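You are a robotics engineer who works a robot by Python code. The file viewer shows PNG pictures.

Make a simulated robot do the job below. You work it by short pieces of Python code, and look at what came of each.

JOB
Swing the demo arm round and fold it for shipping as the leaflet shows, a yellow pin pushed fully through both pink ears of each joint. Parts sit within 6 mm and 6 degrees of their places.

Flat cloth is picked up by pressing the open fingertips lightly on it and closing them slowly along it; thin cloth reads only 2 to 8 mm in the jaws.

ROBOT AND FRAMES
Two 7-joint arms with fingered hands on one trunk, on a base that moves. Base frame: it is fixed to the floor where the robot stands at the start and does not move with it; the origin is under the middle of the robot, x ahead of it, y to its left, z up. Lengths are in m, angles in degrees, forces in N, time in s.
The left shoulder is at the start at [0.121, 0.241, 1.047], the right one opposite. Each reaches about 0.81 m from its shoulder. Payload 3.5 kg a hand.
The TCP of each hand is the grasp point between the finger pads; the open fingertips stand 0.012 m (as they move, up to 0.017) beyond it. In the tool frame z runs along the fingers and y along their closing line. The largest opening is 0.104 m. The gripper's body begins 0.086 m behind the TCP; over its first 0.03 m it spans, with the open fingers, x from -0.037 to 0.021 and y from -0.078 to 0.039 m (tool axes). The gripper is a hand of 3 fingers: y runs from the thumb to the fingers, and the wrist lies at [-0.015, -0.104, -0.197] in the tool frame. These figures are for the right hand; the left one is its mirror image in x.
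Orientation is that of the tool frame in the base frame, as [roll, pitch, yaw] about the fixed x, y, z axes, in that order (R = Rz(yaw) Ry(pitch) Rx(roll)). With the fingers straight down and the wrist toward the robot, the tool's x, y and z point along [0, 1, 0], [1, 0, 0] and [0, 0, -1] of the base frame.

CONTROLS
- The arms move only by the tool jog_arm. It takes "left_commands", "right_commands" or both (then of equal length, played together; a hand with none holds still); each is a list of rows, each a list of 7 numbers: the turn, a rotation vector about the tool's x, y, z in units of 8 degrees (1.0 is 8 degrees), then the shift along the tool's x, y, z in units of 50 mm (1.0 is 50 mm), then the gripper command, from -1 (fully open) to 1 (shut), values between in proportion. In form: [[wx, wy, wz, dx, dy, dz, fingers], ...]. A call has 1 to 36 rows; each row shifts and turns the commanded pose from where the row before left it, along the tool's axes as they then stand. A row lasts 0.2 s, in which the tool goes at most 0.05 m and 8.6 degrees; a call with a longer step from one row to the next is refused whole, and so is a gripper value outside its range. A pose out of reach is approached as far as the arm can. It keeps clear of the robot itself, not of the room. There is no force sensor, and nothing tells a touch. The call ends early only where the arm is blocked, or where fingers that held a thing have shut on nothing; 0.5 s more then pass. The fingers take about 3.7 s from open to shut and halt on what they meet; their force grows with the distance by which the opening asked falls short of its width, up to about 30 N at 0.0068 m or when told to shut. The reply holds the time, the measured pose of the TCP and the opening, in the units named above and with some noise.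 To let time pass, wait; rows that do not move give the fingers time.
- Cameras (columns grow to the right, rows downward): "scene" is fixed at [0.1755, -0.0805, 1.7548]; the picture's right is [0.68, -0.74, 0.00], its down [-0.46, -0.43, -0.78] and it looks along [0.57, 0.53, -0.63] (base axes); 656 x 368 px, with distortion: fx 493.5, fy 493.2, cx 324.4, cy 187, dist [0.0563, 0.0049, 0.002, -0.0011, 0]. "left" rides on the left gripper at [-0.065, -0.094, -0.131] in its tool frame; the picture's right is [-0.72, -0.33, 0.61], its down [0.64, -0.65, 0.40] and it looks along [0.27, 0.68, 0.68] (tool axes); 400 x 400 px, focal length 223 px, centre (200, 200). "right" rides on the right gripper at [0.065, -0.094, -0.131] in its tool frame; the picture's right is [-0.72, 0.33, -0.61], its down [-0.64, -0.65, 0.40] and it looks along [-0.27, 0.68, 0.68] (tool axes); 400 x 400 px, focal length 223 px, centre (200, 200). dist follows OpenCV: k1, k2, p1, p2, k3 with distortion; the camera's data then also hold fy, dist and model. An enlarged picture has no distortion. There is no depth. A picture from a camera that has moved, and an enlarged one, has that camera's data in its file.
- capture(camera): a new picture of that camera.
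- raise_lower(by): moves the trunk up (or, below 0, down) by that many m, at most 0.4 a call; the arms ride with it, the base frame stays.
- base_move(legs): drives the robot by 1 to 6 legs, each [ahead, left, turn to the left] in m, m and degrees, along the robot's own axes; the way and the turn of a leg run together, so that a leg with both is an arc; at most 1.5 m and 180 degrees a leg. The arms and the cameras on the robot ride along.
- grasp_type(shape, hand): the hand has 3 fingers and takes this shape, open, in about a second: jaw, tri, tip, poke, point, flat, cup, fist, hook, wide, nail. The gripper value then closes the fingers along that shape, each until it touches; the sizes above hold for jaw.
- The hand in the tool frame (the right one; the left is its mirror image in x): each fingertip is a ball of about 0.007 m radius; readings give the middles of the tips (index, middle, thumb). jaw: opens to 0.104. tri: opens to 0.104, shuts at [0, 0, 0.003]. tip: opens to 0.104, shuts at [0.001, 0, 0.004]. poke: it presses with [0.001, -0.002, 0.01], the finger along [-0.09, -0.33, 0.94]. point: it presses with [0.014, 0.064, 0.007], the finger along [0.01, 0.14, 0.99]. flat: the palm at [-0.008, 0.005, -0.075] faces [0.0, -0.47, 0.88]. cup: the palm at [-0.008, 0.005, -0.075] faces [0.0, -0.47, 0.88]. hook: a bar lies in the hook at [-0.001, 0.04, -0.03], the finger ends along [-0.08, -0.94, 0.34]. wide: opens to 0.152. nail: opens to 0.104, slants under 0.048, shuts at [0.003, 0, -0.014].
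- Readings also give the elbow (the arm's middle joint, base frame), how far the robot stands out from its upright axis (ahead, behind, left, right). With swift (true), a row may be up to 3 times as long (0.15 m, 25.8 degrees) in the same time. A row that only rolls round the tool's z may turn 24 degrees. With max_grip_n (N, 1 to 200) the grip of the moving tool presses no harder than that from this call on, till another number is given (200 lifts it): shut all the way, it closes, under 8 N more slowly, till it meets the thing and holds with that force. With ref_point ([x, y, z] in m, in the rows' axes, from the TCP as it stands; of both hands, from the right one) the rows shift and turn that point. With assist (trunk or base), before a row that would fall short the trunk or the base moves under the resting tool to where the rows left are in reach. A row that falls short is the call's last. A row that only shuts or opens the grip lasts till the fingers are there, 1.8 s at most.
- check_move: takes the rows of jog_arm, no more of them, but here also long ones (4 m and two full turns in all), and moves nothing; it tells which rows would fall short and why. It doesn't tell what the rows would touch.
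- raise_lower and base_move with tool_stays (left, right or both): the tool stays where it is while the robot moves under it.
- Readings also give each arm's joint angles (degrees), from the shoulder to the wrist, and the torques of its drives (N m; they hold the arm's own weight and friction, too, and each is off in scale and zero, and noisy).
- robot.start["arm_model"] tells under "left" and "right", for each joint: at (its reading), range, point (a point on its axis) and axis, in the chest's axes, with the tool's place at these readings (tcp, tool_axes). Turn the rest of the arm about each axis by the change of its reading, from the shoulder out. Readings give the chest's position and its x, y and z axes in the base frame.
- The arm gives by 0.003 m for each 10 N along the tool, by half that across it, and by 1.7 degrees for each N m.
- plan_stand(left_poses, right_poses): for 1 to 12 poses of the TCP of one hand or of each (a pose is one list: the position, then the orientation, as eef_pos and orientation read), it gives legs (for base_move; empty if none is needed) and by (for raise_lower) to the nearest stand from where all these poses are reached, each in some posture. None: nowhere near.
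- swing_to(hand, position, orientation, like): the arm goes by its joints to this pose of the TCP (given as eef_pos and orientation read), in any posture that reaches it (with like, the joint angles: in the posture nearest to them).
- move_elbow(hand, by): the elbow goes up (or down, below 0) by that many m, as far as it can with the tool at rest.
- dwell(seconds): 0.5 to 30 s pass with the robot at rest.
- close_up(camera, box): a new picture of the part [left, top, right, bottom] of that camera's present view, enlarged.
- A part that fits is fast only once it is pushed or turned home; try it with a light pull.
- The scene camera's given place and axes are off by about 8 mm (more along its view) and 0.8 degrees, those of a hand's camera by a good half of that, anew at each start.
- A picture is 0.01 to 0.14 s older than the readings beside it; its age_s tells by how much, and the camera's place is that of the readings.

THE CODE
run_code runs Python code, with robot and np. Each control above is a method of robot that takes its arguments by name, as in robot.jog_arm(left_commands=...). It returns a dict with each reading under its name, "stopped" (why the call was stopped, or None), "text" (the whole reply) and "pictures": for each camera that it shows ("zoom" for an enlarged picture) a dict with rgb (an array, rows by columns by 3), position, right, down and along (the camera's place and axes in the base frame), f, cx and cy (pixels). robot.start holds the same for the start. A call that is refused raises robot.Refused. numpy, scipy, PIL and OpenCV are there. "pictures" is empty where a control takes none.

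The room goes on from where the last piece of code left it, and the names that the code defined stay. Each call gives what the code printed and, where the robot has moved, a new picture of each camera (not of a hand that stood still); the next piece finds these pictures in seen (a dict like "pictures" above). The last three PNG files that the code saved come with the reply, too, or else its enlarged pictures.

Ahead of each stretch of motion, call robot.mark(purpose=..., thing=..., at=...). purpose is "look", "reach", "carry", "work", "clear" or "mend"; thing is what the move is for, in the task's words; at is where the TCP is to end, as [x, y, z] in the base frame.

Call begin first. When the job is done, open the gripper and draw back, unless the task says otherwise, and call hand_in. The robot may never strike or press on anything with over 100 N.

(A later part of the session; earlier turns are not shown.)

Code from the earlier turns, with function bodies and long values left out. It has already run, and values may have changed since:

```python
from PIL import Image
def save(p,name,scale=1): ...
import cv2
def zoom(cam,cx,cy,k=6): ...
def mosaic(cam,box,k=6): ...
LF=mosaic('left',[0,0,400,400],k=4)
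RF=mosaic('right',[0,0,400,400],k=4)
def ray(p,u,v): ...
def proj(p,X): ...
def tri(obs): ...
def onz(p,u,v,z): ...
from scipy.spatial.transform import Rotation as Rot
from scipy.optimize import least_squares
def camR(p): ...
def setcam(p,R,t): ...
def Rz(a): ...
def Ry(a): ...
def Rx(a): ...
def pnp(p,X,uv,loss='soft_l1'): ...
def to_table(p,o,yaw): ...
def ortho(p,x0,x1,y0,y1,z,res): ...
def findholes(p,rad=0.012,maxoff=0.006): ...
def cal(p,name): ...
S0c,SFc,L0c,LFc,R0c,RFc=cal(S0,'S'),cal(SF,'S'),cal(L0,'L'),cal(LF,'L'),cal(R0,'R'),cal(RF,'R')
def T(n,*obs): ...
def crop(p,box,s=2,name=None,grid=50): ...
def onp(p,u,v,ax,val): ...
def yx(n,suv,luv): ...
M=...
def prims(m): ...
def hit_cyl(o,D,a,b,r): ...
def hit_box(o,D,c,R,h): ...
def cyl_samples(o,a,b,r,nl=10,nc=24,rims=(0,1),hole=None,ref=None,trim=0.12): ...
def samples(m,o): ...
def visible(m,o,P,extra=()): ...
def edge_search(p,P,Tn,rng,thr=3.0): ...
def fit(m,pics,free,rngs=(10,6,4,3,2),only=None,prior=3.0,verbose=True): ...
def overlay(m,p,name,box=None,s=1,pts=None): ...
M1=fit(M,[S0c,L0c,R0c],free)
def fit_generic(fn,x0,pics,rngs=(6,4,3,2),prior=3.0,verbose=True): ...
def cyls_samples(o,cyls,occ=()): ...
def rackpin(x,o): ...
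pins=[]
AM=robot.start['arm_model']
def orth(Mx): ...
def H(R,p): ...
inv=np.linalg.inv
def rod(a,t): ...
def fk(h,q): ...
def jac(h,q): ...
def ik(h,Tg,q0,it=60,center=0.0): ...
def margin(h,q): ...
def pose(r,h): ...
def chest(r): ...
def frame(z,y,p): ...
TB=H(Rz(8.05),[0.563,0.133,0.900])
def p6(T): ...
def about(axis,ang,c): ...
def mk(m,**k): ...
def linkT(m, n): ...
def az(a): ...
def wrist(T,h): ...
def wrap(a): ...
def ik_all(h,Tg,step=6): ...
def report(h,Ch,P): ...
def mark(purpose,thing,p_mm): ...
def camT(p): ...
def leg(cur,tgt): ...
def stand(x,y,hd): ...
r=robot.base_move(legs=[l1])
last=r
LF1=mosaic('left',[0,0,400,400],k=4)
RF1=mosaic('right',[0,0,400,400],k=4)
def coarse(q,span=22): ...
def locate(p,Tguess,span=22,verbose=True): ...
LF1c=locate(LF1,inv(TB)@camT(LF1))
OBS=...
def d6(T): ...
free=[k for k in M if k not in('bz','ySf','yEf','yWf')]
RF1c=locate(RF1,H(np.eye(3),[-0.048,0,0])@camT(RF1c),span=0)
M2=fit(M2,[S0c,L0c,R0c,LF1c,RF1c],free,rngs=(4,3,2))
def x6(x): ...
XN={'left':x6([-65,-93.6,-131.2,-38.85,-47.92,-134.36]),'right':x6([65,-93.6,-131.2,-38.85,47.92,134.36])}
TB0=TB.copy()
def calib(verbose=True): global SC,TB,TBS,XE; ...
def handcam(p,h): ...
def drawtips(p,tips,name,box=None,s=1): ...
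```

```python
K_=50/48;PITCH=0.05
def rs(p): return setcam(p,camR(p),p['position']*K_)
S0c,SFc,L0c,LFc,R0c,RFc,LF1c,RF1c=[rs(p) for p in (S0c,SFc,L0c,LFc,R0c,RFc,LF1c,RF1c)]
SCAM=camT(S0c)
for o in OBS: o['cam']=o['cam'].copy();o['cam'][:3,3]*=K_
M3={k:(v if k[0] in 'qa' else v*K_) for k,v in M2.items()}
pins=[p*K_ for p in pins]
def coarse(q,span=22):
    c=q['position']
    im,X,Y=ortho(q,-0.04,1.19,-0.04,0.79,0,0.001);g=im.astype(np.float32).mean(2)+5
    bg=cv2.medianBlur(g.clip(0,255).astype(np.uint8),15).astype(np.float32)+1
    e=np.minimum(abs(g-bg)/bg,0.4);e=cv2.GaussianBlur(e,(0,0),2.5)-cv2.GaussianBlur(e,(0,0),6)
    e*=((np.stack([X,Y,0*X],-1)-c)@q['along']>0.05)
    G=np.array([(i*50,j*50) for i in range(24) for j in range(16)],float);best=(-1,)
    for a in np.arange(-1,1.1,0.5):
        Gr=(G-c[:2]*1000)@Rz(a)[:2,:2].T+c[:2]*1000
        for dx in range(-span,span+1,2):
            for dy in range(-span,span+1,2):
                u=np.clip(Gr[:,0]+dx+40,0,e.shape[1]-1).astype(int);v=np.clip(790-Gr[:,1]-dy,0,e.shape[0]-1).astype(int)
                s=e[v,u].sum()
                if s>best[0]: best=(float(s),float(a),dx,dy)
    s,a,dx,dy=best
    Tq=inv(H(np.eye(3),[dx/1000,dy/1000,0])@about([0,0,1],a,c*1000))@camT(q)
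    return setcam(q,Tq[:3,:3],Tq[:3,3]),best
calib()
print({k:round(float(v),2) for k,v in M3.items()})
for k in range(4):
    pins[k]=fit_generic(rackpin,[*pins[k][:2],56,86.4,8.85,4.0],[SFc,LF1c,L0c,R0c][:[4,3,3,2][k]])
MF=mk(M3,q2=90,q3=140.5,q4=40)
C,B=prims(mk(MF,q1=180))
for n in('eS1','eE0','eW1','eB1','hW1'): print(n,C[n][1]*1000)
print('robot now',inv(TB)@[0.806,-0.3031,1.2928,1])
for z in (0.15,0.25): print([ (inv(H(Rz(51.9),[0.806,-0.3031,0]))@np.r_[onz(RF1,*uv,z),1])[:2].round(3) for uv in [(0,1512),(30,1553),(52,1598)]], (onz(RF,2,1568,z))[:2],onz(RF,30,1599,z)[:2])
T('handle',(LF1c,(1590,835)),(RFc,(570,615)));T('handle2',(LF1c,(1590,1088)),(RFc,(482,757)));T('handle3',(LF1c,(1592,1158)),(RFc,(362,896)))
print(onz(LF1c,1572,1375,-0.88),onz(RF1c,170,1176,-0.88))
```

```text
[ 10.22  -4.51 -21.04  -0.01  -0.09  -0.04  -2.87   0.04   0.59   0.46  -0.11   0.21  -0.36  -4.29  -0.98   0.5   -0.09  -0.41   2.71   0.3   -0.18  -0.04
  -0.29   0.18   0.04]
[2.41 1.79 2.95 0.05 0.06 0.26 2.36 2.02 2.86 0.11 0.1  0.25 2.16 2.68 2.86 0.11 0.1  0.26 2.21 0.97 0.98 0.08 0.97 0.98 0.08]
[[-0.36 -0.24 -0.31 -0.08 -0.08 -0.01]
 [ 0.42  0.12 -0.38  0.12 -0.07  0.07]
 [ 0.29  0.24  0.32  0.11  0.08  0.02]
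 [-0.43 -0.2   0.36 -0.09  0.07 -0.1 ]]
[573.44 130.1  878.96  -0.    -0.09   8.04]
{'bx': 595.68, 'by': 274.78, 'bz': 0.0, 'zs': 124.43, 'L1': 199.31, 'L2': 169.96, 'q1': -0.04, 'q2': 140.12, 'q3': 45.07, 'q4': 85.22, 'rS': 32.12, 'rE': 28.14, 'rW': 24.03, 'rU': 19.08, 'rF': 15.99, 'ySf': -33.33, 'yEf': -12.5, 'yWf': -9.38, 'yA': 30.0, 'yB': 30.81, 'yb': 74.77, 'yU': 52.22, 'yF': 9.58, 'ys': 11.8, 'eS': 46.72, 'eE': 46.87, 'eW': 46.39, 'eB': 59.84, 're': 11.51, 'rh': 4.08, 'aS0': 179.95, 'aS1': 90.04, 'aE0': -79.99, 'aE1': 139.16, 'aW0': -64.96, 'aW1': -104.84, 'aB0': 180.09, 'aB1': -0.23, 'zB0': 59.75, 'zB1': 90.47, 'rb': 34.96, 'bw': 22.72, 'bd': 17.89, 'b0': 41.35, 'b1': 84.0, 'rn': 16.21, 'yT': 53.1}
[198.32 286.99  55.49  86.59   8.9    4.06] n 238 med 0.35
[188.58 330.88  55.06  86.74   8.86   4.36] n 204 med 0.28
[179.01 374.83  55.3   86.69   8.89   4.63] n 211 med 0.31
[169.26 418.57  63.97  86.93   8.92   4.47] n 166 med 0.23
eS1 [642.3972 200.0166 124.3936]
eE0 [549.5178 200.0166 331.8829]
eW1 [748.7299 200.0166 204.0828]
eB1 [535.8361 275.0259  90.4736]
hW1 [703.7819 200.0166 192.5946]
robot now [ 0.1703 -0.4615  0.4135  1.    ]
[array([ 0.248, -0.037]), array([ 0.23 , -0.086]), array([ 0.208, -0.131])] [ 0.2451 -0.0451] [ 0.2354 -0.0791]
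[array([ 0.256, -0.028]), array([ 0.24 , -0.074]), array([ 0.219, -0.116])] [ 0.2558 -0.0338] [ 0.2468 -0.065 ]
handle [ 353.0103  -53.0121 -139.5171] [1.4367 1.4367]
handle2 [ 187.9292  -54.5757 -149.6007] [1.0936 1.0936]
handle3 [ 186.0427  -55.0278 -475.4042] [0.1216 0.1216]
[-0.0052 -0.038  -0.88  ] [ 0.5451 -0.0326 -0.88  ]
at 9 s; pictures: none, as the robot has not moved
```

```python
mark('reach','demo arm',[443,272,252])
l2=leg(np.array(last['robot x, y, heading']),stand(0.385,-0.372,53));print(l2)
r=robot.base_move(legs=[l2]);print(r['stopped'],r['text']);last=r
STAND=2
def handpic(h,k=4,box=(0,0,400,400),add=True,span=8):
    p=mosaic(h,list(box),k=k)
    q=locate(p,inv(TB)@pose(last,h)@XE[h],span=span)
    if q is not None and add: OBS.append(dict(h=h,stand=STAND,tcp=pose(last,h),nom=camT(p),cam=camT(q)))
    if q is None:
        Tg=inv(TB)@pose(last,h)@XE[h];q=setcam(p,Tg[:3,:3],Tg[:3,3])
    return q
LF2=handpic('left');RF2=handpic('right');calib()
print(d6(inv(TB)@chest(last)))
```

```text
[0.21004853914453628, -0.10183453730882919, 9.143183556592824]
None time_s: 10.8
left_eef_pos: [0.7577, 0.2868, 1.3461]
left_orientation: [-179.9, 0.1, 151.2]
left_gripper_width: 0.1037
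left_shape: jaw
left_fingertips: [[-0.0059, 0.0575, 0.0033], [0.011, 0.0596, 0.0038], [0.0008, -0.0592, 0.002]]
left_joint angles: [-45.6, 88.7, 109.4, 114.6, 100.0, -110.7, 25.3]
left_joint torques: [3.2, 6.91, 3.66, -1.6, -0.22, 0.42, 0.04]
left_elbow: [0.557, 0.1228, 1.3108]
right_eef_pos: [1.2107, 0.2341, 1.4351]
right_orientation: [-179.8, 0.1, 151.1]
right_gripper_width: 0.1036
right_shape: jaw
right_fingertips: [[0.0057, 0.0581, 0.0027], [-0.011, 0.0591, 0.0039], [-0.0001, -0.0596, 0.0019]]
right_joint angles: [123.2, -3.7, -56.8, 62.0, 65.6, -115.2, 58.0]
right_joint torques: [11.49, 2.1, 4.67, 0.11, -0.4, 0.34, -0.04]
right_elbow: [1.3215, -0.0154, 1.4499]
trunk travel left (down, up): [-0.387, 0.367]
robot x, y, heading: [1.0055, -0.1841, 61.1]
stands out: [0.542, 0.24, 0.603, 0.301]
chest position: [1.0164, -0.1614, 1.2938]
chest axes: [[0.481, 0.874, -0.069], [-0.8761, 0.4822, 0.0003], [0.0335, 0.0603, 0.9976]]
locate (19.19929313659668, 0.0, -2, -2) 96 0.32 [0.2048 0.0145 0.5966]
locate (17.945085525512695, 0.0, 2, -2) 90 0.18 [ 0.5316 -0.0226  0.6876]
[ 10.1   -4.33 -21.12  -0.04  -0.04  -0.1   -2.86   0.47   0.69   0.47  -0.14   0.22   0.85  -4.53  -1.23   0.52  -0.16  -0.34   2.81   0.26  -0.23  -0.03
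  -0.67   0.25   0.04   0.4   -0.03  -0.01]
[2.4  1.63 2.95 0.05 0.04 0.24 2.2  1.95 2.87 0.09 0.09 0.24 2.05 2.68 2.87 0.09 0.09 0.24 2.06 0.97 0.98 0.08 0.81 0.78 0.08 0.85 0.85 0.08]
[[ 0.22 -0.51 -0.4  -0.04 -0.08  0.03]
 [-0.15  0.38 -0.2   0.14 -0.04  0.04]
 [ 0.74  0.02  0.3   0.16  0.12  0.06]
 [-1.21  0.09  1.01 -0.07  0.14 -0.12]
 [-1.37  0.5   0.1  -0.07 -0.03 -0.08]
 [ 1.94 -0.61 -0.7  -0.04 -0.11  0.04]]
[574.01 130.16 878.88  -0.03  -0.05   7.95]
[ 398.16 -350.18  414.38   -1.77    3.7    53.21]
at 11 s; pictures: scene, right, left, 244_zoom.png, 245_zoom.png, 246_zoom.png
```

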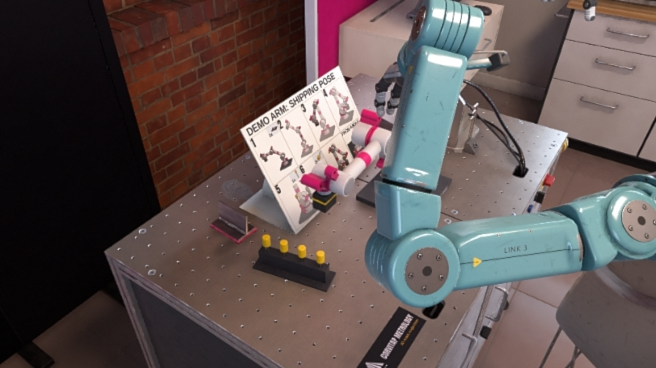

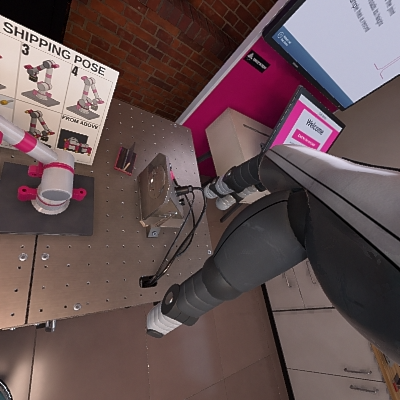

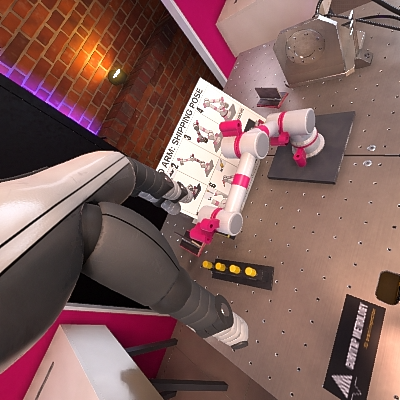

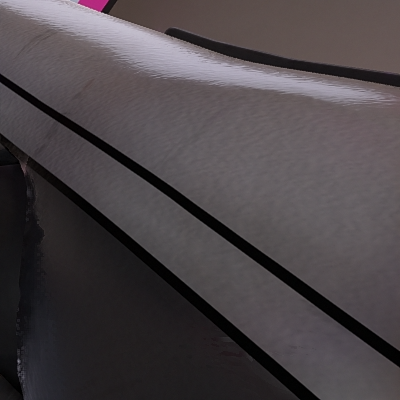

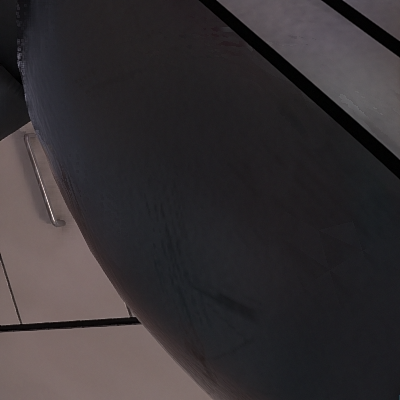

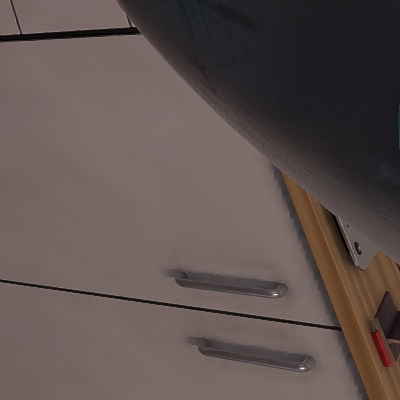

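```python
Ts=inv(pose(robot.start,'left'))@TBS[0]@SCAM
Zs=setcam(dict(f=493.5*5,cx=324.4*5,cy=(187-240)*5),Ts[:3,:3],Ts[:3,3]);Lh=handcam(LF,'left')
T('iPIP',(Zs,(752,383)),(Lh,(668,715)));T('iDIP',(Zs,(790,408)),(Lh,(732,748)));T('tIP',(Zs,(455,612)),(Lh,(900,1238)));T('itip',(Zs,(805,411)),(Lh,(746,783)))
T('knuckle',(Zs,(672,318)),(Lh,(530,670)))
print('thumb base',onp(Zs,468,440,0,-0.005),onp(Lh,520,1000,0,-0.005),'mPIP',onp(Zs,771,297,0,0.004),'palm',onp(Zs,400,300,0,0.005),onp(Zs,640,280,0,0.0),'flange',onp(Zs,310,310,0,0.015),'wrist',proj(Zs,[0.015,-0.104,-0.197]),'cam',proj(Zs,XE['left'][:3,3]))
def hand_spheres(w,h='left'):
    s=w/104;L=lambda a,b:np.array(a)*(1-s)+np.array(b)*s
    out=[]
    def cap(n,a,b,r0,r1,k=4):
        for t in np.linspace(0,1,k): out.append((n,np.array(a)*(1-t)+np.array(b)*t,r0*(1-t)+r1*t))
    for n,x0,x1 in(('index',-13,-6),('middle',14,11)):
        mcp=[x0,30,-72];pip=L([(x0+x1)/2,30,-24],[(x0+x1)/2,60,-33]);dip=L([x1,15,-6],[x1,63,-10]);tip=L([x1,7,4],[x1,59,3.5])
        cap(n+'1',mcp,pip,12,10,6);cap(n+'2',pip,dip,10,8.5);cap(n+'tip',dip,tip,8.5,7,3)
    ip=L([0,-20,-15],[0,-56,-20]);mid=L([0,-32,-55],[0,-45,-60])
    cap('thumb1',[0,-32,-92],mid,18,18,4);cap('thumb2',mid,ip,16,10,6);cap('thumbtip',ip,L([0,-8,3],[0,-59.5,2]),10,7.5,4)
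    for x in(-8,14): cap('palm',[x,25,-78],[x,-35,-110],15,20,6)
    cap('flange',[15,-62,-142],[15,-104,-197],42,55,4)
    cap('camera',[-72,-104,-141],[-20,-70,-140],24,12,4)
    m=np.array([1 if h=='left' else -1,1,1])
    return [o[0] for o in out],np.array([o[1]*m for o in out])/1000,np.array([o[2] for o in out])/1000
def sd_cyl(P,a,b,r):
    ax=b-a;L=np.linalg.norm(ax);ax=ax/L;z=(P-a)@ax;rr=np.linalg.norm(P-a-np.outer(z,ax),axis=1)
    d=np.stack([rr-r,abs(z-L/2)-L/2],1);return np.minimum(d.max(1),0)+np.linalg.norm(np.maximum(d,0),axis=1)
def sd_box(P,c,R,h):
    d=abs((P-c)@R)-h;return np.minimum(d.max(1),0)+np.linalg.norm(np.maximum(d,0),axis=1)
RACK=[0,1,2,3];PLACED={}
def world(m):
    C,B=prims(m)
    for n in list(C):
        if n[0]=='h':
            a,b,r=C[n];ax=(b-a)/np.linalg.norm(b-a);C[n]=(a-ax*0.0025,b+ax*0.0025,r)
    for k in RACK: C['pin%d'%k]=(np.r_[pins[k][:2],45]/1000,np.r_[pins[k][:2],86.7]/1000,0.0089)
    C.update(PLACED)
    B['table']=(np.array([.575,.375,-.4]),np.eye(3),np.array([.6,.4,.4]))
    B['plate']=(np.array([.595,.275,.009]),np.eye(3),np.array([.109,.095,.009]))
    B['leaflet']=(np.array([.492,.499,.132]),Rx(60.7),np.array([.21,.152,.003]))
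    B['rack']=(np.array([.184,.353,.0225]),Rz(12.4),np.array([.014,.09,.0225]))
    B['posit']=(np.array([.92,.31,.11]),np.eye(3),np.array([.06,.13,.11]))
    return C,B
def clear(Tt,w,m,h='left',q=None,n=3,ignore=(),pin=False):
    N,P,R=hand_spheres(w,h)
    if pin:
        zz=np.linspace(0.022,0.070,9);P=np.vstack([P,np.outer(zz,[0,0,1])]);R=np.r_[R,[0.004]*9];N=N+['PIN']*9
    P=P@Tt[:3,:3].T+Tt[:3,3]
    if q is not None:
        Ch=inv(TB)@chest(last);pts=fk(h,q)[1]@Ch[:3,:3].T+Ch[:3,3];t=np.linspace(0,1,6)[:,None]
        P=np.vstack([P,pts[3]*(1-t)+pts[5]*t]);R=np.r_[R,0.062,[0.045]*5];N=N+['elbow']+['forearm']*5
    C,B=world(m);out=[]
    for k,d in [(k,sd_cyl(P,*v)-R) for k,v in C.items()]+[(k,sd_box(P,*v)-R) for k,v in B.items()]:
        if k not in ignore: out.append((round(float(d.min())*1000,1),k,N[d.argmin()]))
    return sorted(out)[:n]
from scipy.interpolate import make_interp_spline,BSpline
def lerpT(A,B,t):
    return H(A[:3,:3]@Rot.from_rotvec(Rot.from_matrix(A[:3,:3].T@B[:3,:3]).as_rotvec()*t).as_matrix(),A[:3,3]*(1-t)+B[:3,3]*t)
def dense(W,cut=0.35):
    # polyline of poses with rounded corners
    out=[W[0]];prev=W[0]
    for i in range(1,len(W)-1):
        c=cut if np.isscalar(cut) else cut[i-1];c0,c1=(c,c) if np.isscalar(c) else c
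        a=lerpT(W[i],W[i-1],c0);b=lerpT(W[i],W[i+1],c1)
        out+=[lerpT(prev,a,t) for t in np.linspace(0,1,12)[1:]]
        out+=[lerpT(lerpT(a,W[i],t),lerpT(W[i],b,t),t) for t in np.linspace(0,1,14)[1:]];prev=b
    return out+[lerpT(prev,W[-1],t) for t in np.linspace(0,1,12)[1:]]
def timed(D,v=0.035,w=7.0,ramp=(2,3)):
    s=np.r_[0,np.cumsum([max(np.linalg.norm(b[:3,3]-a[:3,3])/v,np.degrees(Rot.from_matrix(a[:3,:3].T@b[:3,:3]).magnitude())/w,1e-9) for a,b in zip(D,D[1:])])]
    n=1
    while True:
        k=np.arange(n);pr=np.minimum(1,np.minimum((k+1)/(ramp[0]+1),(n-k)/(ramp[1]+1)))
        if pr.sum()>=s[-1]: break
        n+=1
    out=[]
    for x in np.cumsum(pr)/pr.sum()*s[-1]:
        i=min(np.searchsorted(s,x),len(s)-1);out.append(lerpT(D[i-1],D[i],min(1,(x-s[i-1])/(s[i]-s[i-1]))))
    return out
def gval(w): return float(np.clip(1-2*w/104,-1,1))
def rows(T0,P,w):
    w=np.broadcast_to(w,(len(P),));out=[]
    for T1,wi in zip(P,w):
        D=inv(T0)@T1;T0=T1
        out.append([float(x) for x in np.r_[Rot.from_matrix(D[:3,:3]).as_rotvec(degrees=True)/8,D[:3,3]/0.05,gval(wi)]])
    return out
def cur(h='left'): return inv(TB)@pose(last,h)
def simulate(P,w,m,h='left',every=3,ignore=(),pin=False,q=None):
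    q=np.array(last[h+'_joint angles']) if q is None else q;Ch=inv(TB)@chest(last);w=np.broadcast_to(w,(len(P),))
    for i,T1 in enumerate(P):
        q,e=ik(h,inv(Ch)@T1,q,center=0.02)
        if i%every==0 or i==len(P)-1:
            print(i,(T1[:3,3]*1000).round(),q.round().astype(int),'e%.1f'%(e*1000),'el',(Ch@np.r_[fk(h,q)[1][3],1])[:3].round(2),clear(T1,w[i],m[i] if isinstance(m,list) else m,h,q,2,ignore,pin))
    return q
def xz(a): return np.array([np.cos(np.radians(a)),0,np.sin(np.radians(a))])
def sh(T,d): return H(np.eye(3),np.array(d)/1000)@T
def loc(T,d): return T@H(np.eye(3),np.array(d)/1000)
E=linkT(M3,'fore')[:3,3]*1000;print(E)
for a in (60,70,80,90):
    G=frame([0,1,0],xz(a),[E[0],270,E[2]]);print(a,clear(G,56,M3,n=4),clear(G,76,M3))
Ch=inv(TB)@chest(last)
G=frame([0,1,0],xz(75),[E[0],270,E[2]]);Gel=inv(linkT(M3,'fore'))@G
Gbox=inv(linkT(M3,'tool'))@frame([0,1,0],[1,0,0],prims(M3)[1]['box'][0]*1000)
report('left',Ch,{'now':cur(),'pre':loc(G,[0,0,-50]),'el0':G,'el1':linkT(mk(M3,q2=90),'fore')@Gel,'box1':linkT(mk(M3,q2=90),'tool')@Gbox,'box1.5':linkT(mk(M3,q2=90,q3=92,q4=62),'tool')@Gbox,'box2':linkT(MF,'tool')@Gbox})
print(clear(linkT(MF,'tool')@Gbox,45,MF,n=6))
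```

```text
iPIP [-14.2459  44.4554 -33.5474] [0.3171 0.3171]
iDIP [-12.1891  53.4849  -9.3036] [0.1413 0.1413]
tIP [ -5.699  -53.0553 -13.3533] [0.6914 0.6914]
itip [-3.9135 60.4322  7.2657] [0.3186 0.3186]
knuckle [-10.495   31.1491 -69.8248] [2.9759 2.9759]
thumb base [-0.005  -0.0302 -0.0729] [-0.005  -0.03   -0.0728] mPIP [ 0.004   0.0645 -0.0402] palm [ 0.005  -0.0286 -0.1243] [ 0.      0.029  -0.0842] flange [ 0.015  -0.0471 -0.1288] wrist [-23.1462 269.5678] cam [277.0149 611.3316]
[442.7338 274.9019 252.2296]
60 [(0.1, 'hE1', 'thumbtip'), (8.1, 'tF', 'thumbtip'), (23.3, 'weE1', 'indextip'), (23.4, 'hE0', 'indextip')] [(8.8, 'hE1', 'thumbtip'), (15.8, 'tF', 'thumbtip'), (25.1, 'eE0', 'indextip')]
70 [(0.1, 'hE1', 'thumbtip'), (11.0, 'tF', 'thumbtip'), (22.5, 'weE1', 'thumbtip'), (23.4, 'hE0', 'indextip')] [(8.8, 'hE1', 'thumbtip'), (19.6, 'tF', 'thumbtip'), (25.1, 'eE0', 'indextip')]
80 [(0.1, 'hE1', 'thumbtip'), (13.0, 'tF', 'thumbtip'), (20.6, 'weE1', 'thumbtip'), (23.4, 'hE0', 'indextip')] [(8.8, 'hE1', 'thumbtip'), (22.2, 'tF', 'thumbtip'), (25.1, 'eE0', 'indextip')]
90 [(0.1, 'hE1', 'thumbtip'), (14.1, 'tF', 'thumbtip'), (17.9, 'weE1', 'thumbtip'), (23.4, 'hE0', 'indextip')] [(8.9, 'hE1', 'thumbtip'), (23.6, 'tF', 'thumbtip'), (25.0, 'weE1', 'thumbtip')]
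now      | [ 138  -15   74  115 -104 -103 -102] m8 el[ 0.38 -0.05  0.63] z[0.61 0.69] | [138 -15  74 115  76 103  78] m8 el[ 0.38 -0.05  0.63] z[0.61 0.69]
pre      | [   1   12  -14  110 -116  -44   90] m34 el[ 0.18 -0.14  0.12] z[0.11 0.28] | [  1  12 -14 110  64  44 -90] m34 el[ 0.18 -0.14  0.12] z[0.11 0.28]
el0      | [  11   23  -20  102 -104  -52   90] m42 el[ 0.17 -0.08  0.14] z[0.11 0.33] | [ 11  23 -20 102  76  52 -90] m42 el[ 0.17 -0.08  0.14] z[0.11 0.33]
el1      | [ 34  18 -30 105 -43 -41  -9] m39 el[ 0.25 -0.01  0.18] z[0.15 0.49] | [  68   40  -79  105  143   67 -152] m20 el[0.22 0.09 0.31] z[0.15 0.45]
box1     | [ 69  56 -42 114  35 -83 -83] m30 el[0.13 0.09 0.36] z[0.24 0.56] | [ 127   63 -115  114 -134   62  122] m30 el[0.1  0.08 0.49] z[0.27 0.56]
box1.5   | [  19   14   15  118   19  -62 -116] m26 el[ 0.22 -0.06  0.14] z[0.14 0.54] | [  19   14   15  118 -161   62   64] m3 el[ 0.22 -0.06  0.14] z[0.14 0.15]
box2     | [ 20  34 -29  90 -55 -24   2] m54 el[ 0.15 -0.02  0.17] z[0.12 0.37] | [  64   50 -101   90  132   56 -140] m32 el[0.16 0.09 0.3 ] z[0.12 0.37]
[(-3.3, 'eS0', 'index1'), (-1.3, 'eS1', 'index1'), (-0.3, 'box', 'indextip'), (7.8, 'weS0', 'index1'), (8.7, 'weS1', 'index1'), (10.2, 'tN', 'middletip')]
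at 11 s; pictures: none, as the robot has not moved
```

```python
G=frame([0,1,0],xz(58),[E[0],271,E[2]]);Gel=inv(linkT(M3,'fore'))@G
pre=loc(G,[0,0,-55])
P=timed(dense([cur(),pre]));print(len(P))
simulate(P,84,M3);
print(robot.check_move(left_commands=rows(cur(),P,84))['text'])
def jpath(h,q0,q1,m,w,n=10):
    Ch=inv(TB)@chest(last)
    for t in np.linspace(0,1,n+1):
        q=np.array(q0)*(1-t)+np.array(q1)*t;T1=Ch@fk(h,q)[0]
        print(round(t,2),(T1[:3,3]*1000).round(),'z',T1[:3,2].round(2),'y',T1[:3,1].round(2),clear(T1,w,m,h,q,2))
so=[(q,e) for q,e in ik_all('left',inv(Ch)@pre) if q[5]<0]
for q,e in so: print(q.round(),(Ch@np.r_[e,1])[:3].round(2))
q1=min(so,key=lambda s:abs(s[0][2]+5))[0]
jpath('left',last['left_joint angles'],q1,M3,104)
```

```text
16
0 [210. 132. 462.] [ -44   88  107  117   99 -108   26] e0.0 el [-0.02 -0.    0.43] [(197.3, 'eW0', 'middletip'), (204.4, 'weW0', 'middletip')]
3 [257. 149. 419.] [-44  81  97 138  81 -91  32] e0.0 el [-0.03 -0.02  0.4 ] [(166.2, 'eW0', 'middletip'), (171.7, 'weW0', 'middletip')]
6 [310. 168. 372.] [-51  78  78 144  39 -78  48] e90.9 el [-0.04 -0.03  0.39] [(142.3, 'hW0', 'thumbtip'), (149.4, 'eW0', 'middletip')]
9 [363. 187. 324.] [-63  98  47 144 -19 -90  74] e78.7 el [0.02 0.04 0.42] [(92.2, 'hE1', 'indextip'), (100.5, 'tF', 'thumbtip')]
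12 [416. 206. 276.] [ -66  137   27  132  -34 -115   96] e51.1 el [0.19 0.11 0.47] [(47.6, 'hE1', 'indextip'), (60.6, 'tF', 'thumbtip')]
15 [443. 216. 252.] [ -66  144   29  120  -41 -115   92] e133.5 el [0.23 0.11 0.48] [(38.5, 'hE1', 'indextip'), (53.7, 'tF', 'thumbtip')]
left hand would fall short: row 5, 6, 7, 8, 9, 10, 11, 12, 13, 14, 15, 16 (row 5: joint 4 at its end (1 is at the shoulder); short by 0.003 m and 1.0 degrees; another posture of the arm reaches the last pose; with assist the robot looks for a place from which the rows are in reach)
left fingertips at the last pose, as now bent (base frame): [[1.017, 0.413, 1.177], [1.003, 0.412, 1.187], [0.951, 0.402, 1.081]]
[  -4.   -0.   -0.  116. -135.  -18.   90.] [ 0.21 -0.2   0.11]
[  -4.    5.   -4.  116. -123.  -22.   81.] [ 0.19 -0.18  0.11]
[  -3.   10.   -7.  116. -114.  -27.   75.] [ 0.17 -0.17  0.11]
[  -2.   15.  -11.  116. -108.  -32.   71.] [ 0.16 -0.15  0.12]
[  -1.   19.  -14.  116. -103.  -37.   68.] [ 0.14 -0.13  0.13]
[  0.  24. -19. 116. -99. -42.  67.] [ 0.13 -0.11  0.13]
[  2.  29. -23. 116. -96. -47.  66.] [ 0.12 -0.09  0.14]
[  5.  33. -28. 116. -92. -53.  65.] [ 0.11 -0.08  0.15]
[  8.  37. -33. 116. -89. -58.  65.] [ 0.1  -0.06  0.17]
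[ 11.  41. -39. 116. -87. -63.  65.] [ 0.1  -0.04  0.18]
[ 16.  45. -45. 116. -84. -68.  66.] [ 0.1  -0.02  0.19]
[ 21.  48. -52. 116. -81. -74.  67.] [0.1  0.   0.21]
[ 28.  51. -61. 116. -79. -79.  67.] [0.1  0.02 0.23]
[ 35.  53. -70. 116. -76. -84.  69.] [0.1  0.03 0.24]
[ 43.  54. -80. 116. -73. -89.  70.] [0.11 0.05 0.26]
[ 51.  55. -90. 116. -70. -94.  72.] [0.12 0.06 0.28]
[  60.   54. -100.  116.  -67.  -99.   74.] [0.13 0.08 0.3 ]
[  68.   53. -110.  116.  -64. -104.   76.] [0.14 0.09 0.31]
[  75.   51. -119.  116.  -60. -108.   78.] [0.16 0.1  0.33]
[  81.   48. -128.  116.  -56. -113.   81.] [0.17 0.1  0.35]
[ -1. -20.  14. 116. 142. -17. 165.] [ 0.29 -0.25  0.13]
[ -2. -15.  10. 116. 162. -14. 147.] [ 0.27 -0.24  0.12]
[  -4.   -5.    3.  116. -151.  -15.  105.] [ 0.23 -0.21  0.11]
0.0 [204. 130. 467.] z [ 0. -0. -1.] y [ 0.6  0.8 -0. ] [(197.3, 'eW0', 'middletip'), (204.5, 'weW0', 'middletip')]
0.1 [150. 210. 442.] z [ 0.06  0.15 -0.99] y [0.21 0.96 0.16] [(172.4, 'eW0', 'indextip'), (183.3, 'weW0', 'indextip')]
0.2 [ 77. 268. 410.] z [-0.    0.32 -0.95] y [-0.13  0.94  0.31] [(195.0, 'eW0', 'thumbtip'), (202.6, 'weW0', 'thumbtip')]
0.3 [  6. 300. 373.] z [-0.16  0.44 -0.88] y [-0.34  0.82  0.47] [(202.1, 'eW0', 'camera'), (210.9, 'eW1', 'thumbtip')]
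0.4 [-39. 311. 335.] z [-0.33  0.52 -0.79] y [-0.4   0.68  0.61] [(157.8, 'eW0', 'camera'), (165.5, 'weW0', 'camera')]
0.5 [-48. 314. 299.] z [-0.47  0.58 -0.66] y [-0.34  0.58  0.75] [(124.9, 'eW0', 'camera'), (126.8, 'eW1', 'camera')]
0.6 [-13. 316. 268.] z [-0.54  0.66 -0.52] y [-0.18  0.51  0.84] [(96.5, 'hW0', 'camera'), (98.7, 'eW1', 'camera')]
0.7 [ 64. 314. 243.] z [-0.52  0.77 -0.37] y [0.02 0.45 0.89] [(74.2, 'hW0', 'camera'), (94.2, 'tF', 'camera')]
0.8 [175. 302. 229.] z [-0.41  0.88 -0.24] y [0.22 0.35 0.91] [(13.6, 'eW0', 'index1'), (18.9, 'weW0', 'index1')]
0.9 [308. 271. 231.] z [-0.22  0.97 -0.12] y [0.4  0.2  0.89] [(14.9, 'tF', 'indextip'), (27.6, 'hW0', 'thumbtip')]
1.0 [443. 216. 252.] z [ 0.  1. -0.] y [0.53 0.   0.85] [(44.0, 'hE1', 'indextip'), (58.2, 'tF', 'thumbtip')]
at 11 s; pictures: scene
```

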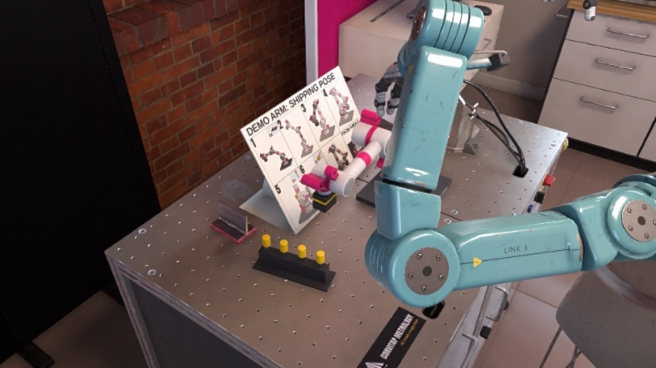

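```python
def hand_spheres(w,h='left'):
    s=w/104;L=lambda a,b:np.array(a)*(1-s)+np.array(b)*s
    out=[]
    def cap(n,a,b,r0,r1,k=4):
        for t in np.linspace(0,1,k): out.append((n,np.array(a)*(1-t)+np.array(b)*t,r0*(1-t)+r1*t))
    for n,mcp,pip,dip,tip in(('index',[-8,20,-74],L([-7,21,-29],[-7,44.5,-33.5]),L([-6,11,-6],[-6,53.5,-9]),L([-6,7,4],[-6,58,3.3])),
                             ('middle',[15,28,-80],L([14,31,-27],[14,62,-38]),L([12,15,-5],[12,64,-9]),L([11,7,4],[11,59.5,3.8]))):
        cap(n+'1',mcp,pip,12,9.5,6);cap(n+'2',pip,dip,9.5,8);cap(n+'tip',dip,tip,8,7,3)
    ip=L([0,-16,-12],[0,-53,-13.5]);mid=L([0,-30,-48],[0,-40,-50])
    cap('thumb1',[-3,-28,-90],mid,20,16,4);cap('thumb2',mid,ip,14,9.5,6);cap('thumbtip',ip,L([0,-8,3],[0,-59.5,2]),9.5,7.5,4)
    for x in(-8,14): cap('palm',[x,22,-80],[x,-35,-112],15,18,6)
    cap('flange',[15,-68,-150],[15,-104,-197],42,55,4)
    cap('camera',[-72,-104,-141],[-20,-70,-140],24,12,4)
    m=np.array([1 if h=='left' else -1,1,1])
    return [o[0] for o in out],np.array([o[1]*m for o in out])/1000,np.array([o[2] for o in out])/1000
bc=prims(M3)[1]['box'][0]*1000;print(bc)
G=loc(frame(az(83),[1,0,0],bc),[-2,0,-2]);Gbox=inv(linkT(M3,'tool'))@G
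print(clear(G,45,M3,n=5),clear(linkT(MF,'tool')@Gbox,45,MF,n=5),clear(linkT(MF,'tool')@Gbox,58,MF,n=5))
pre=loc(G,[0,0,-105])
so=[(q,e) for q,e in ik_all('left',inv(Ch)@pre) if q[5]<0]
for q,e in so: print(q.round(),(Ch@np.r_[e,1])[:3].round(2))
q1=min(so,key=lambda s:abs(s[0][1]-38)+abs(s[0][2])/10)[0]
jpath('left',last['left_joint angles'],q1,M3,104)
P=timed(dense([pre,G]));q=simulate(P,np.linspace(104,62,len(P)),M3,q=q1,every=2)
ms=[mk(M3,q2=a) for a in np.linspace(140,90,11)]+[mk(M3,q2=90,q3=45+95.5*t,q4=85-45*t) for t in np.linspace(0,1,11)[1:]]+[mk(MF,q1=a) for a in np.linspace(0,90,10)[1:]]
simulate([linkT(m,'tool')@Gbox for m in ms],45,ms,q=q,every=2,ignore=('box',));
```

```text
[273.9485 328.1311 174.2082]
[(-2.9, 'box', 'index2'), (11.5, 'tN', 'middletip'), (19.0, 'hW0', 'palm'), (27.7, 'tF', 'middle1'), (30.5, 'hW1', 'middletip')] [(-2.9, 'box', 'index2'), (6.2, 'eS0', 'middle1'), (9.2, 'eS1', 'middle2'), (11.5, 'tN', 'middletip'), (13.4, 'weS0', 'middle1')] [(1.6, 'box', 'index2'), (3.5, 'eS0', 'middle1'), (5.1, 'eS1', 'middle2'), (10.2, 'weS0', 'middle1'), (12.3, 'weS1', 'middle2')]
[ -25.   14.   36.  122.   96.  -32. -155.] [ 0.08 -0.23  0.15]
[ -28.   18.   34.  122.  100.  -26. -156.] [ 0.05 -0.23  0.16]
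[ -31.   22.   32.  122.  105.  -21. -159.] [ 0.03 -0.22  0.17]
[ -34.   26.   30.  122.  113.  -16. -164.] [ 0.01 -0.21  0.19]
[-39.  35.  26. 122. 154.  -8. 159.] [-0.02 -0.19  0.22]
[ -42.   40.   25.  122. -161.   -7.  116.] [-0.03 -0.18  0.24]
[ -45.   45.   23.  122. -130.  -10.   87.] [-0.04 -0.17  0.26]
[ -47.   49.   22.  122. -114.  -15.   74.] [-0.05 -0.15  0.28]
[ -50.   54.   21.  122. -106.  -20.   68.] [-0.06 -0.14  0.29]
[ -54.   59.   21.  122. -100.  -25.   65.] [-0.06 -0.12  0.31]
[-57.  63.  21. 122. -96. -31.  63.] [-0.06 -0.1   0.33]
[-62.  68.  21. 122. -93. -36.  62.] [-0.06 -0.09  0.35]
[  88.   98. -138.  122.  -85.  -52.   63.] [-0.04 -0.03  0.4 ]
[  52.   96. -106.  122.  -83.  -58.   63.] [-0.03 -0.01  0.41]
[  2.  96. -60. 122. -81. -63.  64.] [-0.02  0.    0.42]
[155.  80. 144. 122. -79. -68.  65.] [-0.    0.02  0.43]
[-25. 100. -36. 122. -79. -68.  65.] [-0.    0.02  0.43]
[-38. 104. -27. 122. -77. -74.  66.] [0.02 0.03 0.44]
[-46. 109. -23. 122. -74. -79.  68.] [0.04 0.05 0.45]
[-51. 113. -21. 122. -72. -84.  69.] [0.06 0.06 0.46]
[-55. 118. -21. 122. -70. -89.  71.] [0.08 0.07 0.46]
[-59. 123. -21. 122. -67. -94.  73.] [0.1  0.08 0.46]
[-62. 128. -21. 122. -64. -99.  75.] [0.12 0.09 0.46]
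[ -65.  132.  -22.  122.  -61. -104.   78.] [0.15 0.1  0.46]
[  36.  -20.   92.  122.   60. -105. -170.] [ 0.37 -0.11  0.16]
[  31.  -19.   87.  122.   64. -100. -167.] [ 0.36 -0.13  0.15]
[  26.  -19.   82.  122.   66.  -95. -165.] [ 0.34 -0.14  0.14]
[  20.  -18.   77.  122.   69.  -90. -163.] [ 0.32 -0.16  0.13]
[  15.  -17.   72.  122.   72.  -85. -161.] [ 0.31 -0.17  0.12]
[  10.  -15.   67.  122.   74.  -80. -160.] [ 0.28 -0.19  0.12]
[   6.  -13.   63.  122.   76.  -75. -158.] [ 0.26 -0.2   0.11]
[   1.  -10.   59.  122.   79.  -69. -157.] [ 0.24 -0.21  0.11]
[  -3.   -8.   55.  122.   81.  -64. -156.] [ 0.22 -0.22  0.11]
[  -7.   -5.   51.  122.   83.  -59. -155.] [ 0.19 -0.22  0.11]
[ -11.   -1.   48.  122.   85.  -53. -154.] [ 0.17 -0.23  0.12]
[ -15.    2.   45.  122.   87.  -48. -154.] [ 0.15 -0.23  0.12]
[ -18.    6.   42.  122.   90.  -43. -154.] [ 0.12 -0.23  0.13]
[ -22.   10.   39.  122.   93.  -37. -154.] [ 0.1  -0.23  0.14]
0.0 [204. 130. 467.] z [ 0. -0. -1.] y [ 0.6  0.8 -0. ] [(196.8, 'eW0', 'middletip'), (204.0, 'weW0', 'middletip')]
0.1 [166. 223. 459.] z [ 0.04  0.22 -0.97] y [0.18 0.96 0.22] [(184.7, 'eW0', 'indextip'), (194.9, 'weW0', 'indextip')]
0.2 [103. 292. 462.] z [-0.07  0.47 -0.88] y [-0.14  0.87  0.48] [(194.3, 'eW0', 'thumbtip'), (204.1, 'weW0', 'thumbtip')]
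0.3 [ 43. 327. 479.] z [-0.27  0.67 -0.69] y [-0.26  0.63  0.73] [(218.5, 'eW0', 'camera'), (227.8, 'weW0', 'camera')]
0.4 [ 11. 336. 501.] z [-0.45  0.79 -0.41] y [-0.17  0.38  0.91] [(183.6, 'eW0', 'camera'), (194.2, 'weW0', 'camera')]
0.5 [ 19. 330. 512.] z [-0.5   0.86 -0.11] y [0.07 0.17 0.98] [(149.1, 'eW0', 'camera'), (159.1, 'weW0', 'camera')]
0.6 [ 64. 319. 497.] z [-0.42  0.9   0.13] y [0.37 0.04 0.93] [(114.7, 'eW0', 'camera'), (122.4, 'weW0', 'camera')]
0.7 [127. 304. 447.] z [-0.25  0.94  0.25] y [ 0.64 -0.04  0.77] [(101.7, 'eW0', 'camera'), (104.5, 'hW0', 'camera')]
0.8 [189. 284. 366.] z [-0.06  0.97  0.23] y [ 0.84 -0.08  0.54] [(86.6, 'eW0', 'index1'), (95.1, 'weW0', 'index1')]
0.9 [236. 256. 268.] z [0.08 0.99 0.13] y [ 0.96 -0.11  0.27] [(16.7, 'hW0', 'indextip'), (27.2, 'tF', 'indextip')]
1.0 [261. 222. 172.] z [ 0.12  0.99 -0.  ] y [ 0.99 -0.12 -0.  ] [(58.0, 'hW0', 'middletip'), (64.7, 'tF', 'middletip')]
0 [262. 232. 172.] [ -40   42   24  120 -158   -7  114] e0.0 el [-0.03 -0.17  0.24] [(52.3, 'hW0', 'middletip'), (57.6, 'tF', 'middletip')]
2 [268. 281. 172.] [ -32   49   19  111 -151   -8  111] e0.0 el [-0.02 -0.12  0.24] [(31.0, 'box', 'indextip'), (34.9, 'tF', 'middletip')]
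4 [273. 319. 172.] [ -24   54   13  104 -145  -10  110] e0.0 el [-0.01 -0.09  0.25] [(7.2, 'box', 'index2'), (22.6, 'tN', 'middletip')]
5 [274. 326. 172.] [ -22   55   11  102 -143  -10  108] e0.0 el [-0.01 -0.08  0.25] [(2.9, 'box', 'index2'), (18.5, 'tN', 'middletip')]
0 [274. 326. 173.] [ -22   56   11  102 -141  -10  107] e0.0 el [-0.01 -0.08  0.25] [(11.5, 'tN', 'middletip'), (19.0, 'hW0', 'palm')]
2 [287. 326. 228.] [ -24   59   21  113 -138    9  102] e0.0 el [-0.02 -0.07  0.27] [(11.5, 'tN', 'middletip'), (19.0, 'hW0', 'palm')]
4 [310. 326. 280.] [ -16   65   22  119 -138   28  103] e0.0 el [-0.01 -0.04  0.29] [(11.5, 'tN', 'middletip'), (19.0, 'hW0', 'palm')]
6 [341. 326. 327.] [   3   79    6  122 -138   40  111] e0.0 el [-0.    0.01  0.36] [(11.5, 'tN', 'middletip'), (19.0, 'hW0', 'palm')]
8 [380. 326. 368.] [  45   68  -20  119 -134   66   97] e0.0 el [0.06 0.06 0.34] [(11.5, 'tN', 'middletip'), (19.0, 'hW0', 'palm')]
10 [426. 326. 402.] [  65   54  -32  112 -137   85   89] e0.0 el [0.13 0.09 0.34] [(11.5, 'tN', 'middletip'), (19.0, 'hW0', 'palm')]
12 [401. 326. 349.] [  46   64  -26  118 -139   66   99] e0.0 el [0.07 0.06 0.33] [(11.5, 'tN', 'middletip'), (19.0, 'hW0', 'palm')]
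14 [395. 326. 288.] [  26   67  -19  119 -150   47  113] e0.0 el [0.04 0.03 0.31] [(11.5, 'tN', 'middletip'), (19.0, 'hW0', 'palm')]
16 [408. 326. 227.] [  13   56  -13  114 -164   33  117] e0.0 el [0.05 0.   0.24] [(11.5, 'tN', 'middletip'), (19.0, 'hW0', 'palm')]
18 [440. 326. 171.] [  10   35   -7  104 -164   21  103] e0.2 el [ 0.11 -0.04  0.17] [(11.5, 'tN', 'middletip'), (19.0, 'hW0', 'palm')]
20 [488. 326. 128.] [  13   22   -8   90 -162    6   95] e0.0 el [ 0.17 -0.06  0.14] [(6.2, 'eS0', 'middle1'), (9.2, 'eS1', 'middle2')]
22 [477. 286. 128.] [  11  -18   17   97 -164   10   55] e0.2 el [ 0.32 -0.19  0.13] [(6.2, 'eS0', 'middle1'), (9.2, 'eS1', 'middle2')]
24 [480. 245. 128.] [  10  -23    5   92 -102  -28  -13] e0.7 el [ 0.35 -0.21  0.14] [(6.2, 'eS0', 'middle1'), (9.2, 'eS1', 'middle2')]
26 [498. 207. 128.] [  21  -23   -5   73 -109  -64   -3] e0.2 el [ 0.38 -0.18  0.16] [(6.2, 'eS0', 'middle1'), (9.2, 'eS1', 'middle2')]
28 [527. 177. 128.] [  50  -23  -11   24  -95 -100   16] e8.4 el [ 0.45 -0.09  0.24] [(6.2, 'eS0', 'middle1'), (9.2, 'eS1', 'middle2')]
29 [545. 167. 128.] [  53  -23  -11   24  -92 -108   15] e50.4 el [ 0.45 -0.08  0.25] [(6.2, 'eS0', 'middle1'), (9.2, 'eS1', 'middle2')]
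at 11 s; pictures: none, as the robot has not moved
```

```python
G=loc(frame(az(83)+[0,0,-0.10],[1,0,0],bc),[-2,0,-2]);G=frame(G[:3,2],az(-7),G[:3,3]*1000);Gbox=inv(linkT(M3,'tool'))@G
print(clear(G,45,M3,n=5),clear(linkT(MF,'tool')@Gbox,58,MF,n=5))
pre=frame(az(83)+[0,0,-0.30],az(-7),[258,205,182])
so=[(q,e) for q,e in ik_all('left',inv(Ch)@pre) if q[5]<0 and q[1]<70 and q[1]>0]
for q,e in so: print(q.round(),(Ch@np.r_[e,1])[:3].round(2))
q1=min(so,key=lambda s:abs(s[0][1]-22)+abs(s[0][2])/10)[0]
jpath('left',last['left_joint angles'],q1,M3,104)
P=timed(dense([pre,sh(loc(G,[0,0,-50]),[0,0,-3]),G]));q=simulate(P,np.linspace(104,66,len(P)),M3,q=q1,every=1)
ms=[mk(M3,q2=a) for a in np.linspace(140,90,11)]+[mk(M3,q2=90,q3=45+95.5*t,q4=85-45*t) for t in np.linspace(0,1,11)[1:]]+[mk(MF,q1=a) for a in np.linspace(0,60,7)[1:]]
simulate([linkT(m,'tool')@Gbox for m in ms],45,ms,q=q,every=2,ignore=('box',));
# right hand as second eye
tg=np.array([[549,290,124],[549,200,332],[642,290,332],[443,290,204],[749,200,204],[536,275,90],[596,120,200],[642,140,124],[549,130,332]])/1000
qr0=np.array(last['right_joint angles'])
def cost(q):
    T1=Ch@fk('right',q)[0];c=T1@XE['right'];p=setcam(dict(f=222.6,cx=200,cy=200),c[:3,:3],c[:3,3]);uv=proj(p,tg)
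    lo,hi=AM['right']['range'].T
    return np.r_[(q-qr0)/40,(uv.mean(0)-[115,135])/15,(c[:3,3]-[0.72,-0.06,0.52])/[0.04,0.04,0.04],np.maximum(0,12-np.minimum(q-lo,hi-q))/3,max(0,0.43-T1[2,3])/0.01]
qr=least_squares(cost,qr0).x;TR=Ch@fk('right',qr)[0];c=TR@XE['right']
print(qr.round(),TR,c[:3,3],proj(setcam(dict(f=222.6,cx=200,cy=200),c[:3,:3],c[:3,3]),tg).round(),wrist(TR,'right'),(Ch@np.r_[fk('right',qr)[1][3],1]))
jpath('right',qr0,qr,M3,104,4)
```

```text
[(-2.8, 'box', 'index2'), (11.7, 'tN', 'middletip'), (11.8, 'hW0', 'palm'), (22.8, 'tF', 'middle1'), (29.7, 'hW1', 'middle2')] [(1.8, 'box', 'index2'), (6.0, 'eS0', 'middle2'), (6.1, 'eS1', 'middle2'), (11.8, 'hW0', 'palm'), (11.9, 'weS0', 'middle1')]
[ -22.   14.   43.  132.   71.  -50. -115.] [ 0.08 -0.22  0.14]
[ -25.   18.   42.  132.   71.  -45. -113.] [ 0.06 -0.22  0.16]
[ -29.   22.   40.  132.   71.  -40. -110.] [ 0.04 -0.22  0.17]
[ -33.   26.   39.  132.   71.  -34. -107.] [ 0.01 -0.21  0.19]
[ -36.   30.   38.  132.   70.  -29. -103.] [-0.   -0.21  0.21]
[-40.  35.  37. 132.  67. -24. -98.] [-0.02 -0.2   0.23]
[-44.  39.  36. 132.  63. -19. -92.] [-0.04 -0.19  0.25]
[-48.  43.  36. 132.  56. -14. -82.] [-0.05 -0.18  0.27]
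[-53.  47.  36. 132.  39. -10. -63.] [-0.06 -0.17  0.29]
[-57.  52.  37. 132.   6.  -7. -27.] [-0.07 -0.16  0.31]
[-63.  56.  39. 132. -31.  -9.  13.] [-0.07 -0.14  0.33]
[168.  66. 131. 132. -69. -60.  77.] [0.02 0.02 0.51]
[160.  62. 136. 132. -68. -65.  79.] [0.04 0.03 0.52]
[152.  58. 140. 132. -67. -70.  82.] [0.06 0.04 0.52]
[146.  54. 142. 132. -66. -75.  84.] [0.08 0.06 0.53]
[141.  50. 143. 132. -64. -80.  86.] [0.11 0.07 0.53]
[136.  46. 144. 132. -63. -85.  89.] [0.13 0.08 0.53]
[132.  42. 144. 132. -61. -90.  92.] [0.16 0.08 0.53]
[128.  37. 144. 132. -59. -95.  94.] [0.18 0.09 0.52]
[ 124.   33.  143.  132.  -56. -100.   97.] [0.21 0.09 0.52]
[ 120.   29.  142.  132.  -53. -105.  101.] [0.23 0.1  0.51]
[ 117.   25.  141.  132.  -50. -109.  104.] [0.26 0.1  0.5 ]
[ 113.   21.  140.  132.  -47. -113.  108.] [0.28 0.1  0.48]
[ -10.    3.   50.  132.   68.  -66. -122.] [ 0.15 -0.21  0.12]
[ -14.    7.   48.  132.   69.  -61. -120.] [ 0.13 -0.21  0.12]
[ -18.   10.   45.  132.   70.  -56. -117.] [ 0.1  -0.22  0.13]
0.0 [204. 130. 467.] z [ 0. -0. -1.] y [ 0.6  0.8 -0. ] [(196.8, 'eW0', 'middletip'), (204.0, 'weW0', 'middletip')]
0.1 [188. 152. 436.] z [-0.03  0.08 -1.  ] y [0.68 0.73 0.04] [(164.3, 'eW0', 'middletip'), (172.3, 'weW0', 'middletip')]
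0.2 [173. 172. 402.] z [-0.06  0.17 -0.98] y [0.76 0.64 0.07] [(131.7, 'eW0', 'middletip'), (140.5, 'weW0', 'middletip')]
0.3 [162. 189. 365.] z [-0.07  0.27 -0.96] y [0.83 0.54 0.09] [(100.3, 'eW0', 'middletip'), (110.0, 'weW0', 'middletip')]
0.4 [155. 202. 327.] z [-0.07  0.37 -0.92] y [0.89 0.44 0.1 ] [(72.2, 'eW0', 'middletip'), (80.8, 'weW0', 'middletip')]
0.5 [154. 211. 290.] z [-0.06  0.49 -0.87] y [0.94 0.32 0.11] [(52.2, 'eW0', 'middletip'), (57.2, 'weW0', 'middletip')]
0.6 [161. 216. 255.] z [-0.04  0.6  -0.8 ] y [0.97 0.2  0.11] [(39.0, 'hW0', 'middletip'), (46.7, 'eW0', 'middletip')]
0.7 [176. 218. 224.] z [ 0.    0.71 -0.71] y [0.99 0.09 0.09] [(26.4, 'hW0', 'middletip'), (46.0, 'tF', 'middletip')]
0.8 [198. 217. 201.] z [ 0.05  0.8  -0.59] y [ 1.   -0.01  0.07] [(30.9, 'hW0', 'middletip'), (44.0, 'tF', 'middletip')]
0.9 [226. 212. 186.] z [ 0.09  0.89 -0.45] y [ 1.   -0.08  0.04] [(43.7, 'hW0', 'middletip'), (57.3, 'tF', 'middletip')]
1.0 [258. 205. 182.] z [ 0.12  0.95 -0.29] y [ 0.99 -0.12 -0.  ] [(63.7, 'hW0', 'middletip'), (71.0, 'tF', 'middletip')]
0 [260. 216. 181.] [ -27   23   39  130   72  -38 -113] e0.0 el [ 0.04 -0.21  0.17] [(55.9, 'hW0', 'middletip'), (62.4, 'tF', 'middletip')]
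1 [263. 239. 178.] [ -24   24   36  124   76  -34 -120] e0.0 el [ 0.04 -0.19  0.17] [(41.9, 'hW0', 'middletip'), (46.8, 'tF', 'middletip')]
2 [267. 274. 175.] [ -19   27   33  116   83  -30 -132] e0.0 el [ 0.05 -0.17  0.16] [(33.7, 'tF', 'middletip'), (36.8, 'hW0', 'middle2')]
3 [271. 300. 173.] [ -14   28   31  110   86  -29 -136] e0.0 el [ 0.06 -0.14  0.16] [(17.5, 'box', 'indextip'), (27.1, 'hW0', 'middle1')]
4 [273. 317. 173.] [ -11   30   29  107   87  -30 -137] e0.0 el [ 0.06 -0.13  0.16] [(9.0, 'box', 'index2'), (17.8, 'hW0', 'palm')]
5 [274. 326. 172.] [  -9   31   29  105   87  -30 -137] e0.0 el [ 0.06 -0.12  0.16] [(4.6, 'box', 'index2'), (11.8, 'hW0', 'palm')]
0 [274. 326. 173.] [  -9   31   29  105   87  -30 -137] e0.0 el [ 0.06 -0.12  0.16] [(11.7, 'tN', 'middletip'), (11.8, 'hW0', 'palm')]
2 [287. 326. 228.] [  -8   40   27  114   62  -36 -109] e0.0 el [ 0.04 -0.09  0.19] [(11.7, 'tN', 'middletip'), (11.8, 'hW0', 'palm')]
4 [310. 326. 280.] [  1  48  23 120  50 -52 -96] e0.0 el [ 0.04 -0.04  0.22] [(11.7, 'tN', 'middletip'), (11.8, 'hW0', 'palm')]
6 [341. 326. 328.] [ 19  57   8 121  46 -65 -87] e0.0 el [0.05 0.02 0.27] [(11.7, 'tN', 'middletip'), (11.8, 'hW0', 'palm')]
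8 [380. 326. 369.] [ 46  57 -14 117  44 -80 -86] e0.0 el [0.1  0.07 0.31] [(11.7, 'tN', 'middletip'), (11.8, 'hW0', 'palm')]
10 [426. 326. 402.] [ 66  48 -29 109  40 -94 -91] e0.0 el [0.17 0.1  0.34] [(11.7, 'tN', 'middletip'), (11.8, 'hW0', 'palm')]
12 [401. 326. 349.] [ 47  56 -21 116  40 -77 -83] e0.0 el [0.1  0.07 0.31] [(11.7, 'tN', 'middletip'), (11.8, 'hW0', 'palm')]
14 [395. 326. 288.] [ 28  59 -13 118  35 -58 -74] e0.0 el [0.07 0.03 0.28] [(11.7, 'tN', 'middletip'), (11.8, 'hW0', 'palm')]
16 [408. 326. 227.] [ 16  52 -10 114  24 -42 -69] e0.0 el [0.07 0.   0.23] [(11.7, 'tN', 'middletip'), (11.8, 'hW0', 'palm')]
18 [440. 326. 172.] [ 12  39 -11 106  15 -28 -68] e0.0 el [ 0.1  -0.03  0.18] [(11.7, 'tN', 'middletip'), (11.8, 'hW0', 'palm')]
20 [488. 326. 128.] [ 15  26 -11  93   9 -13 -68] e0.0 el [ 0.16 -0.05  0.15] [(8.3, 'eS0', 'middle1'), (10.0, 'eS1', 'middle2')]
22 [477. 286. 128.] [  9  -8   7 101 -21 -20 -75] e0.0 el [ 0.28 -0.17  0.12] [(8.3, 'eS0', 'middle1'), (10.0, 'eS1', 'middle2')]
24 [480. 245. 128.] [ 11 -23   4  95 -86 -30 -25] e0.2 el [ 0.35 -0.21  0.14] [(8.3, 'eS0', 'middle1'), (10.0, 'eS1', 'middle2')]
26 [498. 207. 128.] [  21  -23   -6   77 -102  -64   -6] e0.2 el [ 0.38 -0.18  0.16] [(8.3, 'eS0', 'middle1'), (10.0, 'eS1', 'middle2')]
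[ 98.  15. -50.  71.  74. -95.   7.] [[-0.9897 -0.1434  0.0022  0.7562]
 [-0.1434  0.9893 -0.025   0.0365]
 [ 0.0014 -0.0251 -0.9997  0.4275]
 [ 0.      0.      0.      1.    ]] [ 0.7048 -0.0667  0.5624] [[113. 138.]
 [116.  77.]
 [189. 111.]
 [ 89.  74.]
 [166. 209.]
 [100. 144.]
 [ 74. 171.]
 [ 93. 202.]
 [ 75.  88.]] [ 0.7855 -0.0593  0.627 ] [ 0.8241 -0.2753  0.453   1.    ]
0.0 [644.  15. 556.] z [-0. -0. -1.] y [ 0.6  0.8 -0. ] [(386.8, 'posit', 'middletip'), (394.5, 'eE0', 'indextip')]
0.25 [672.  24. 527.] z [-0.02 -0.05 -1.  ] y [ 0.41  0.91 -0.06] [(346.1, 'posit', 'middletip'), (375.1, 'hE1', 'indextip')]
0.5 [700.  31. 495.] z [-0.02 -0.07 -1.  ] y [ 0.22  0.97 -0.08] [(307.2, 'posit', 'middletip'), (361.0, 'hE1', 'indextip')]
0.75 [728.  35. 462.] z [-0.01 -0.06 -1.  ] y [ 0.03  1.   -0.06] [(269.8, 'posit', 'middletip'), (347.2, 'hS0', 'indextip')]
1.0 [756.  36. 427.] z [ 0.   -0.03 -1.  ] y [-0.14  0.99 -0.03] [(234.0, 'posit', 'middletip'), (326.7, 'hS0', 'indextip')]
at 11 s; pictures: none, as the robot has not moved
```

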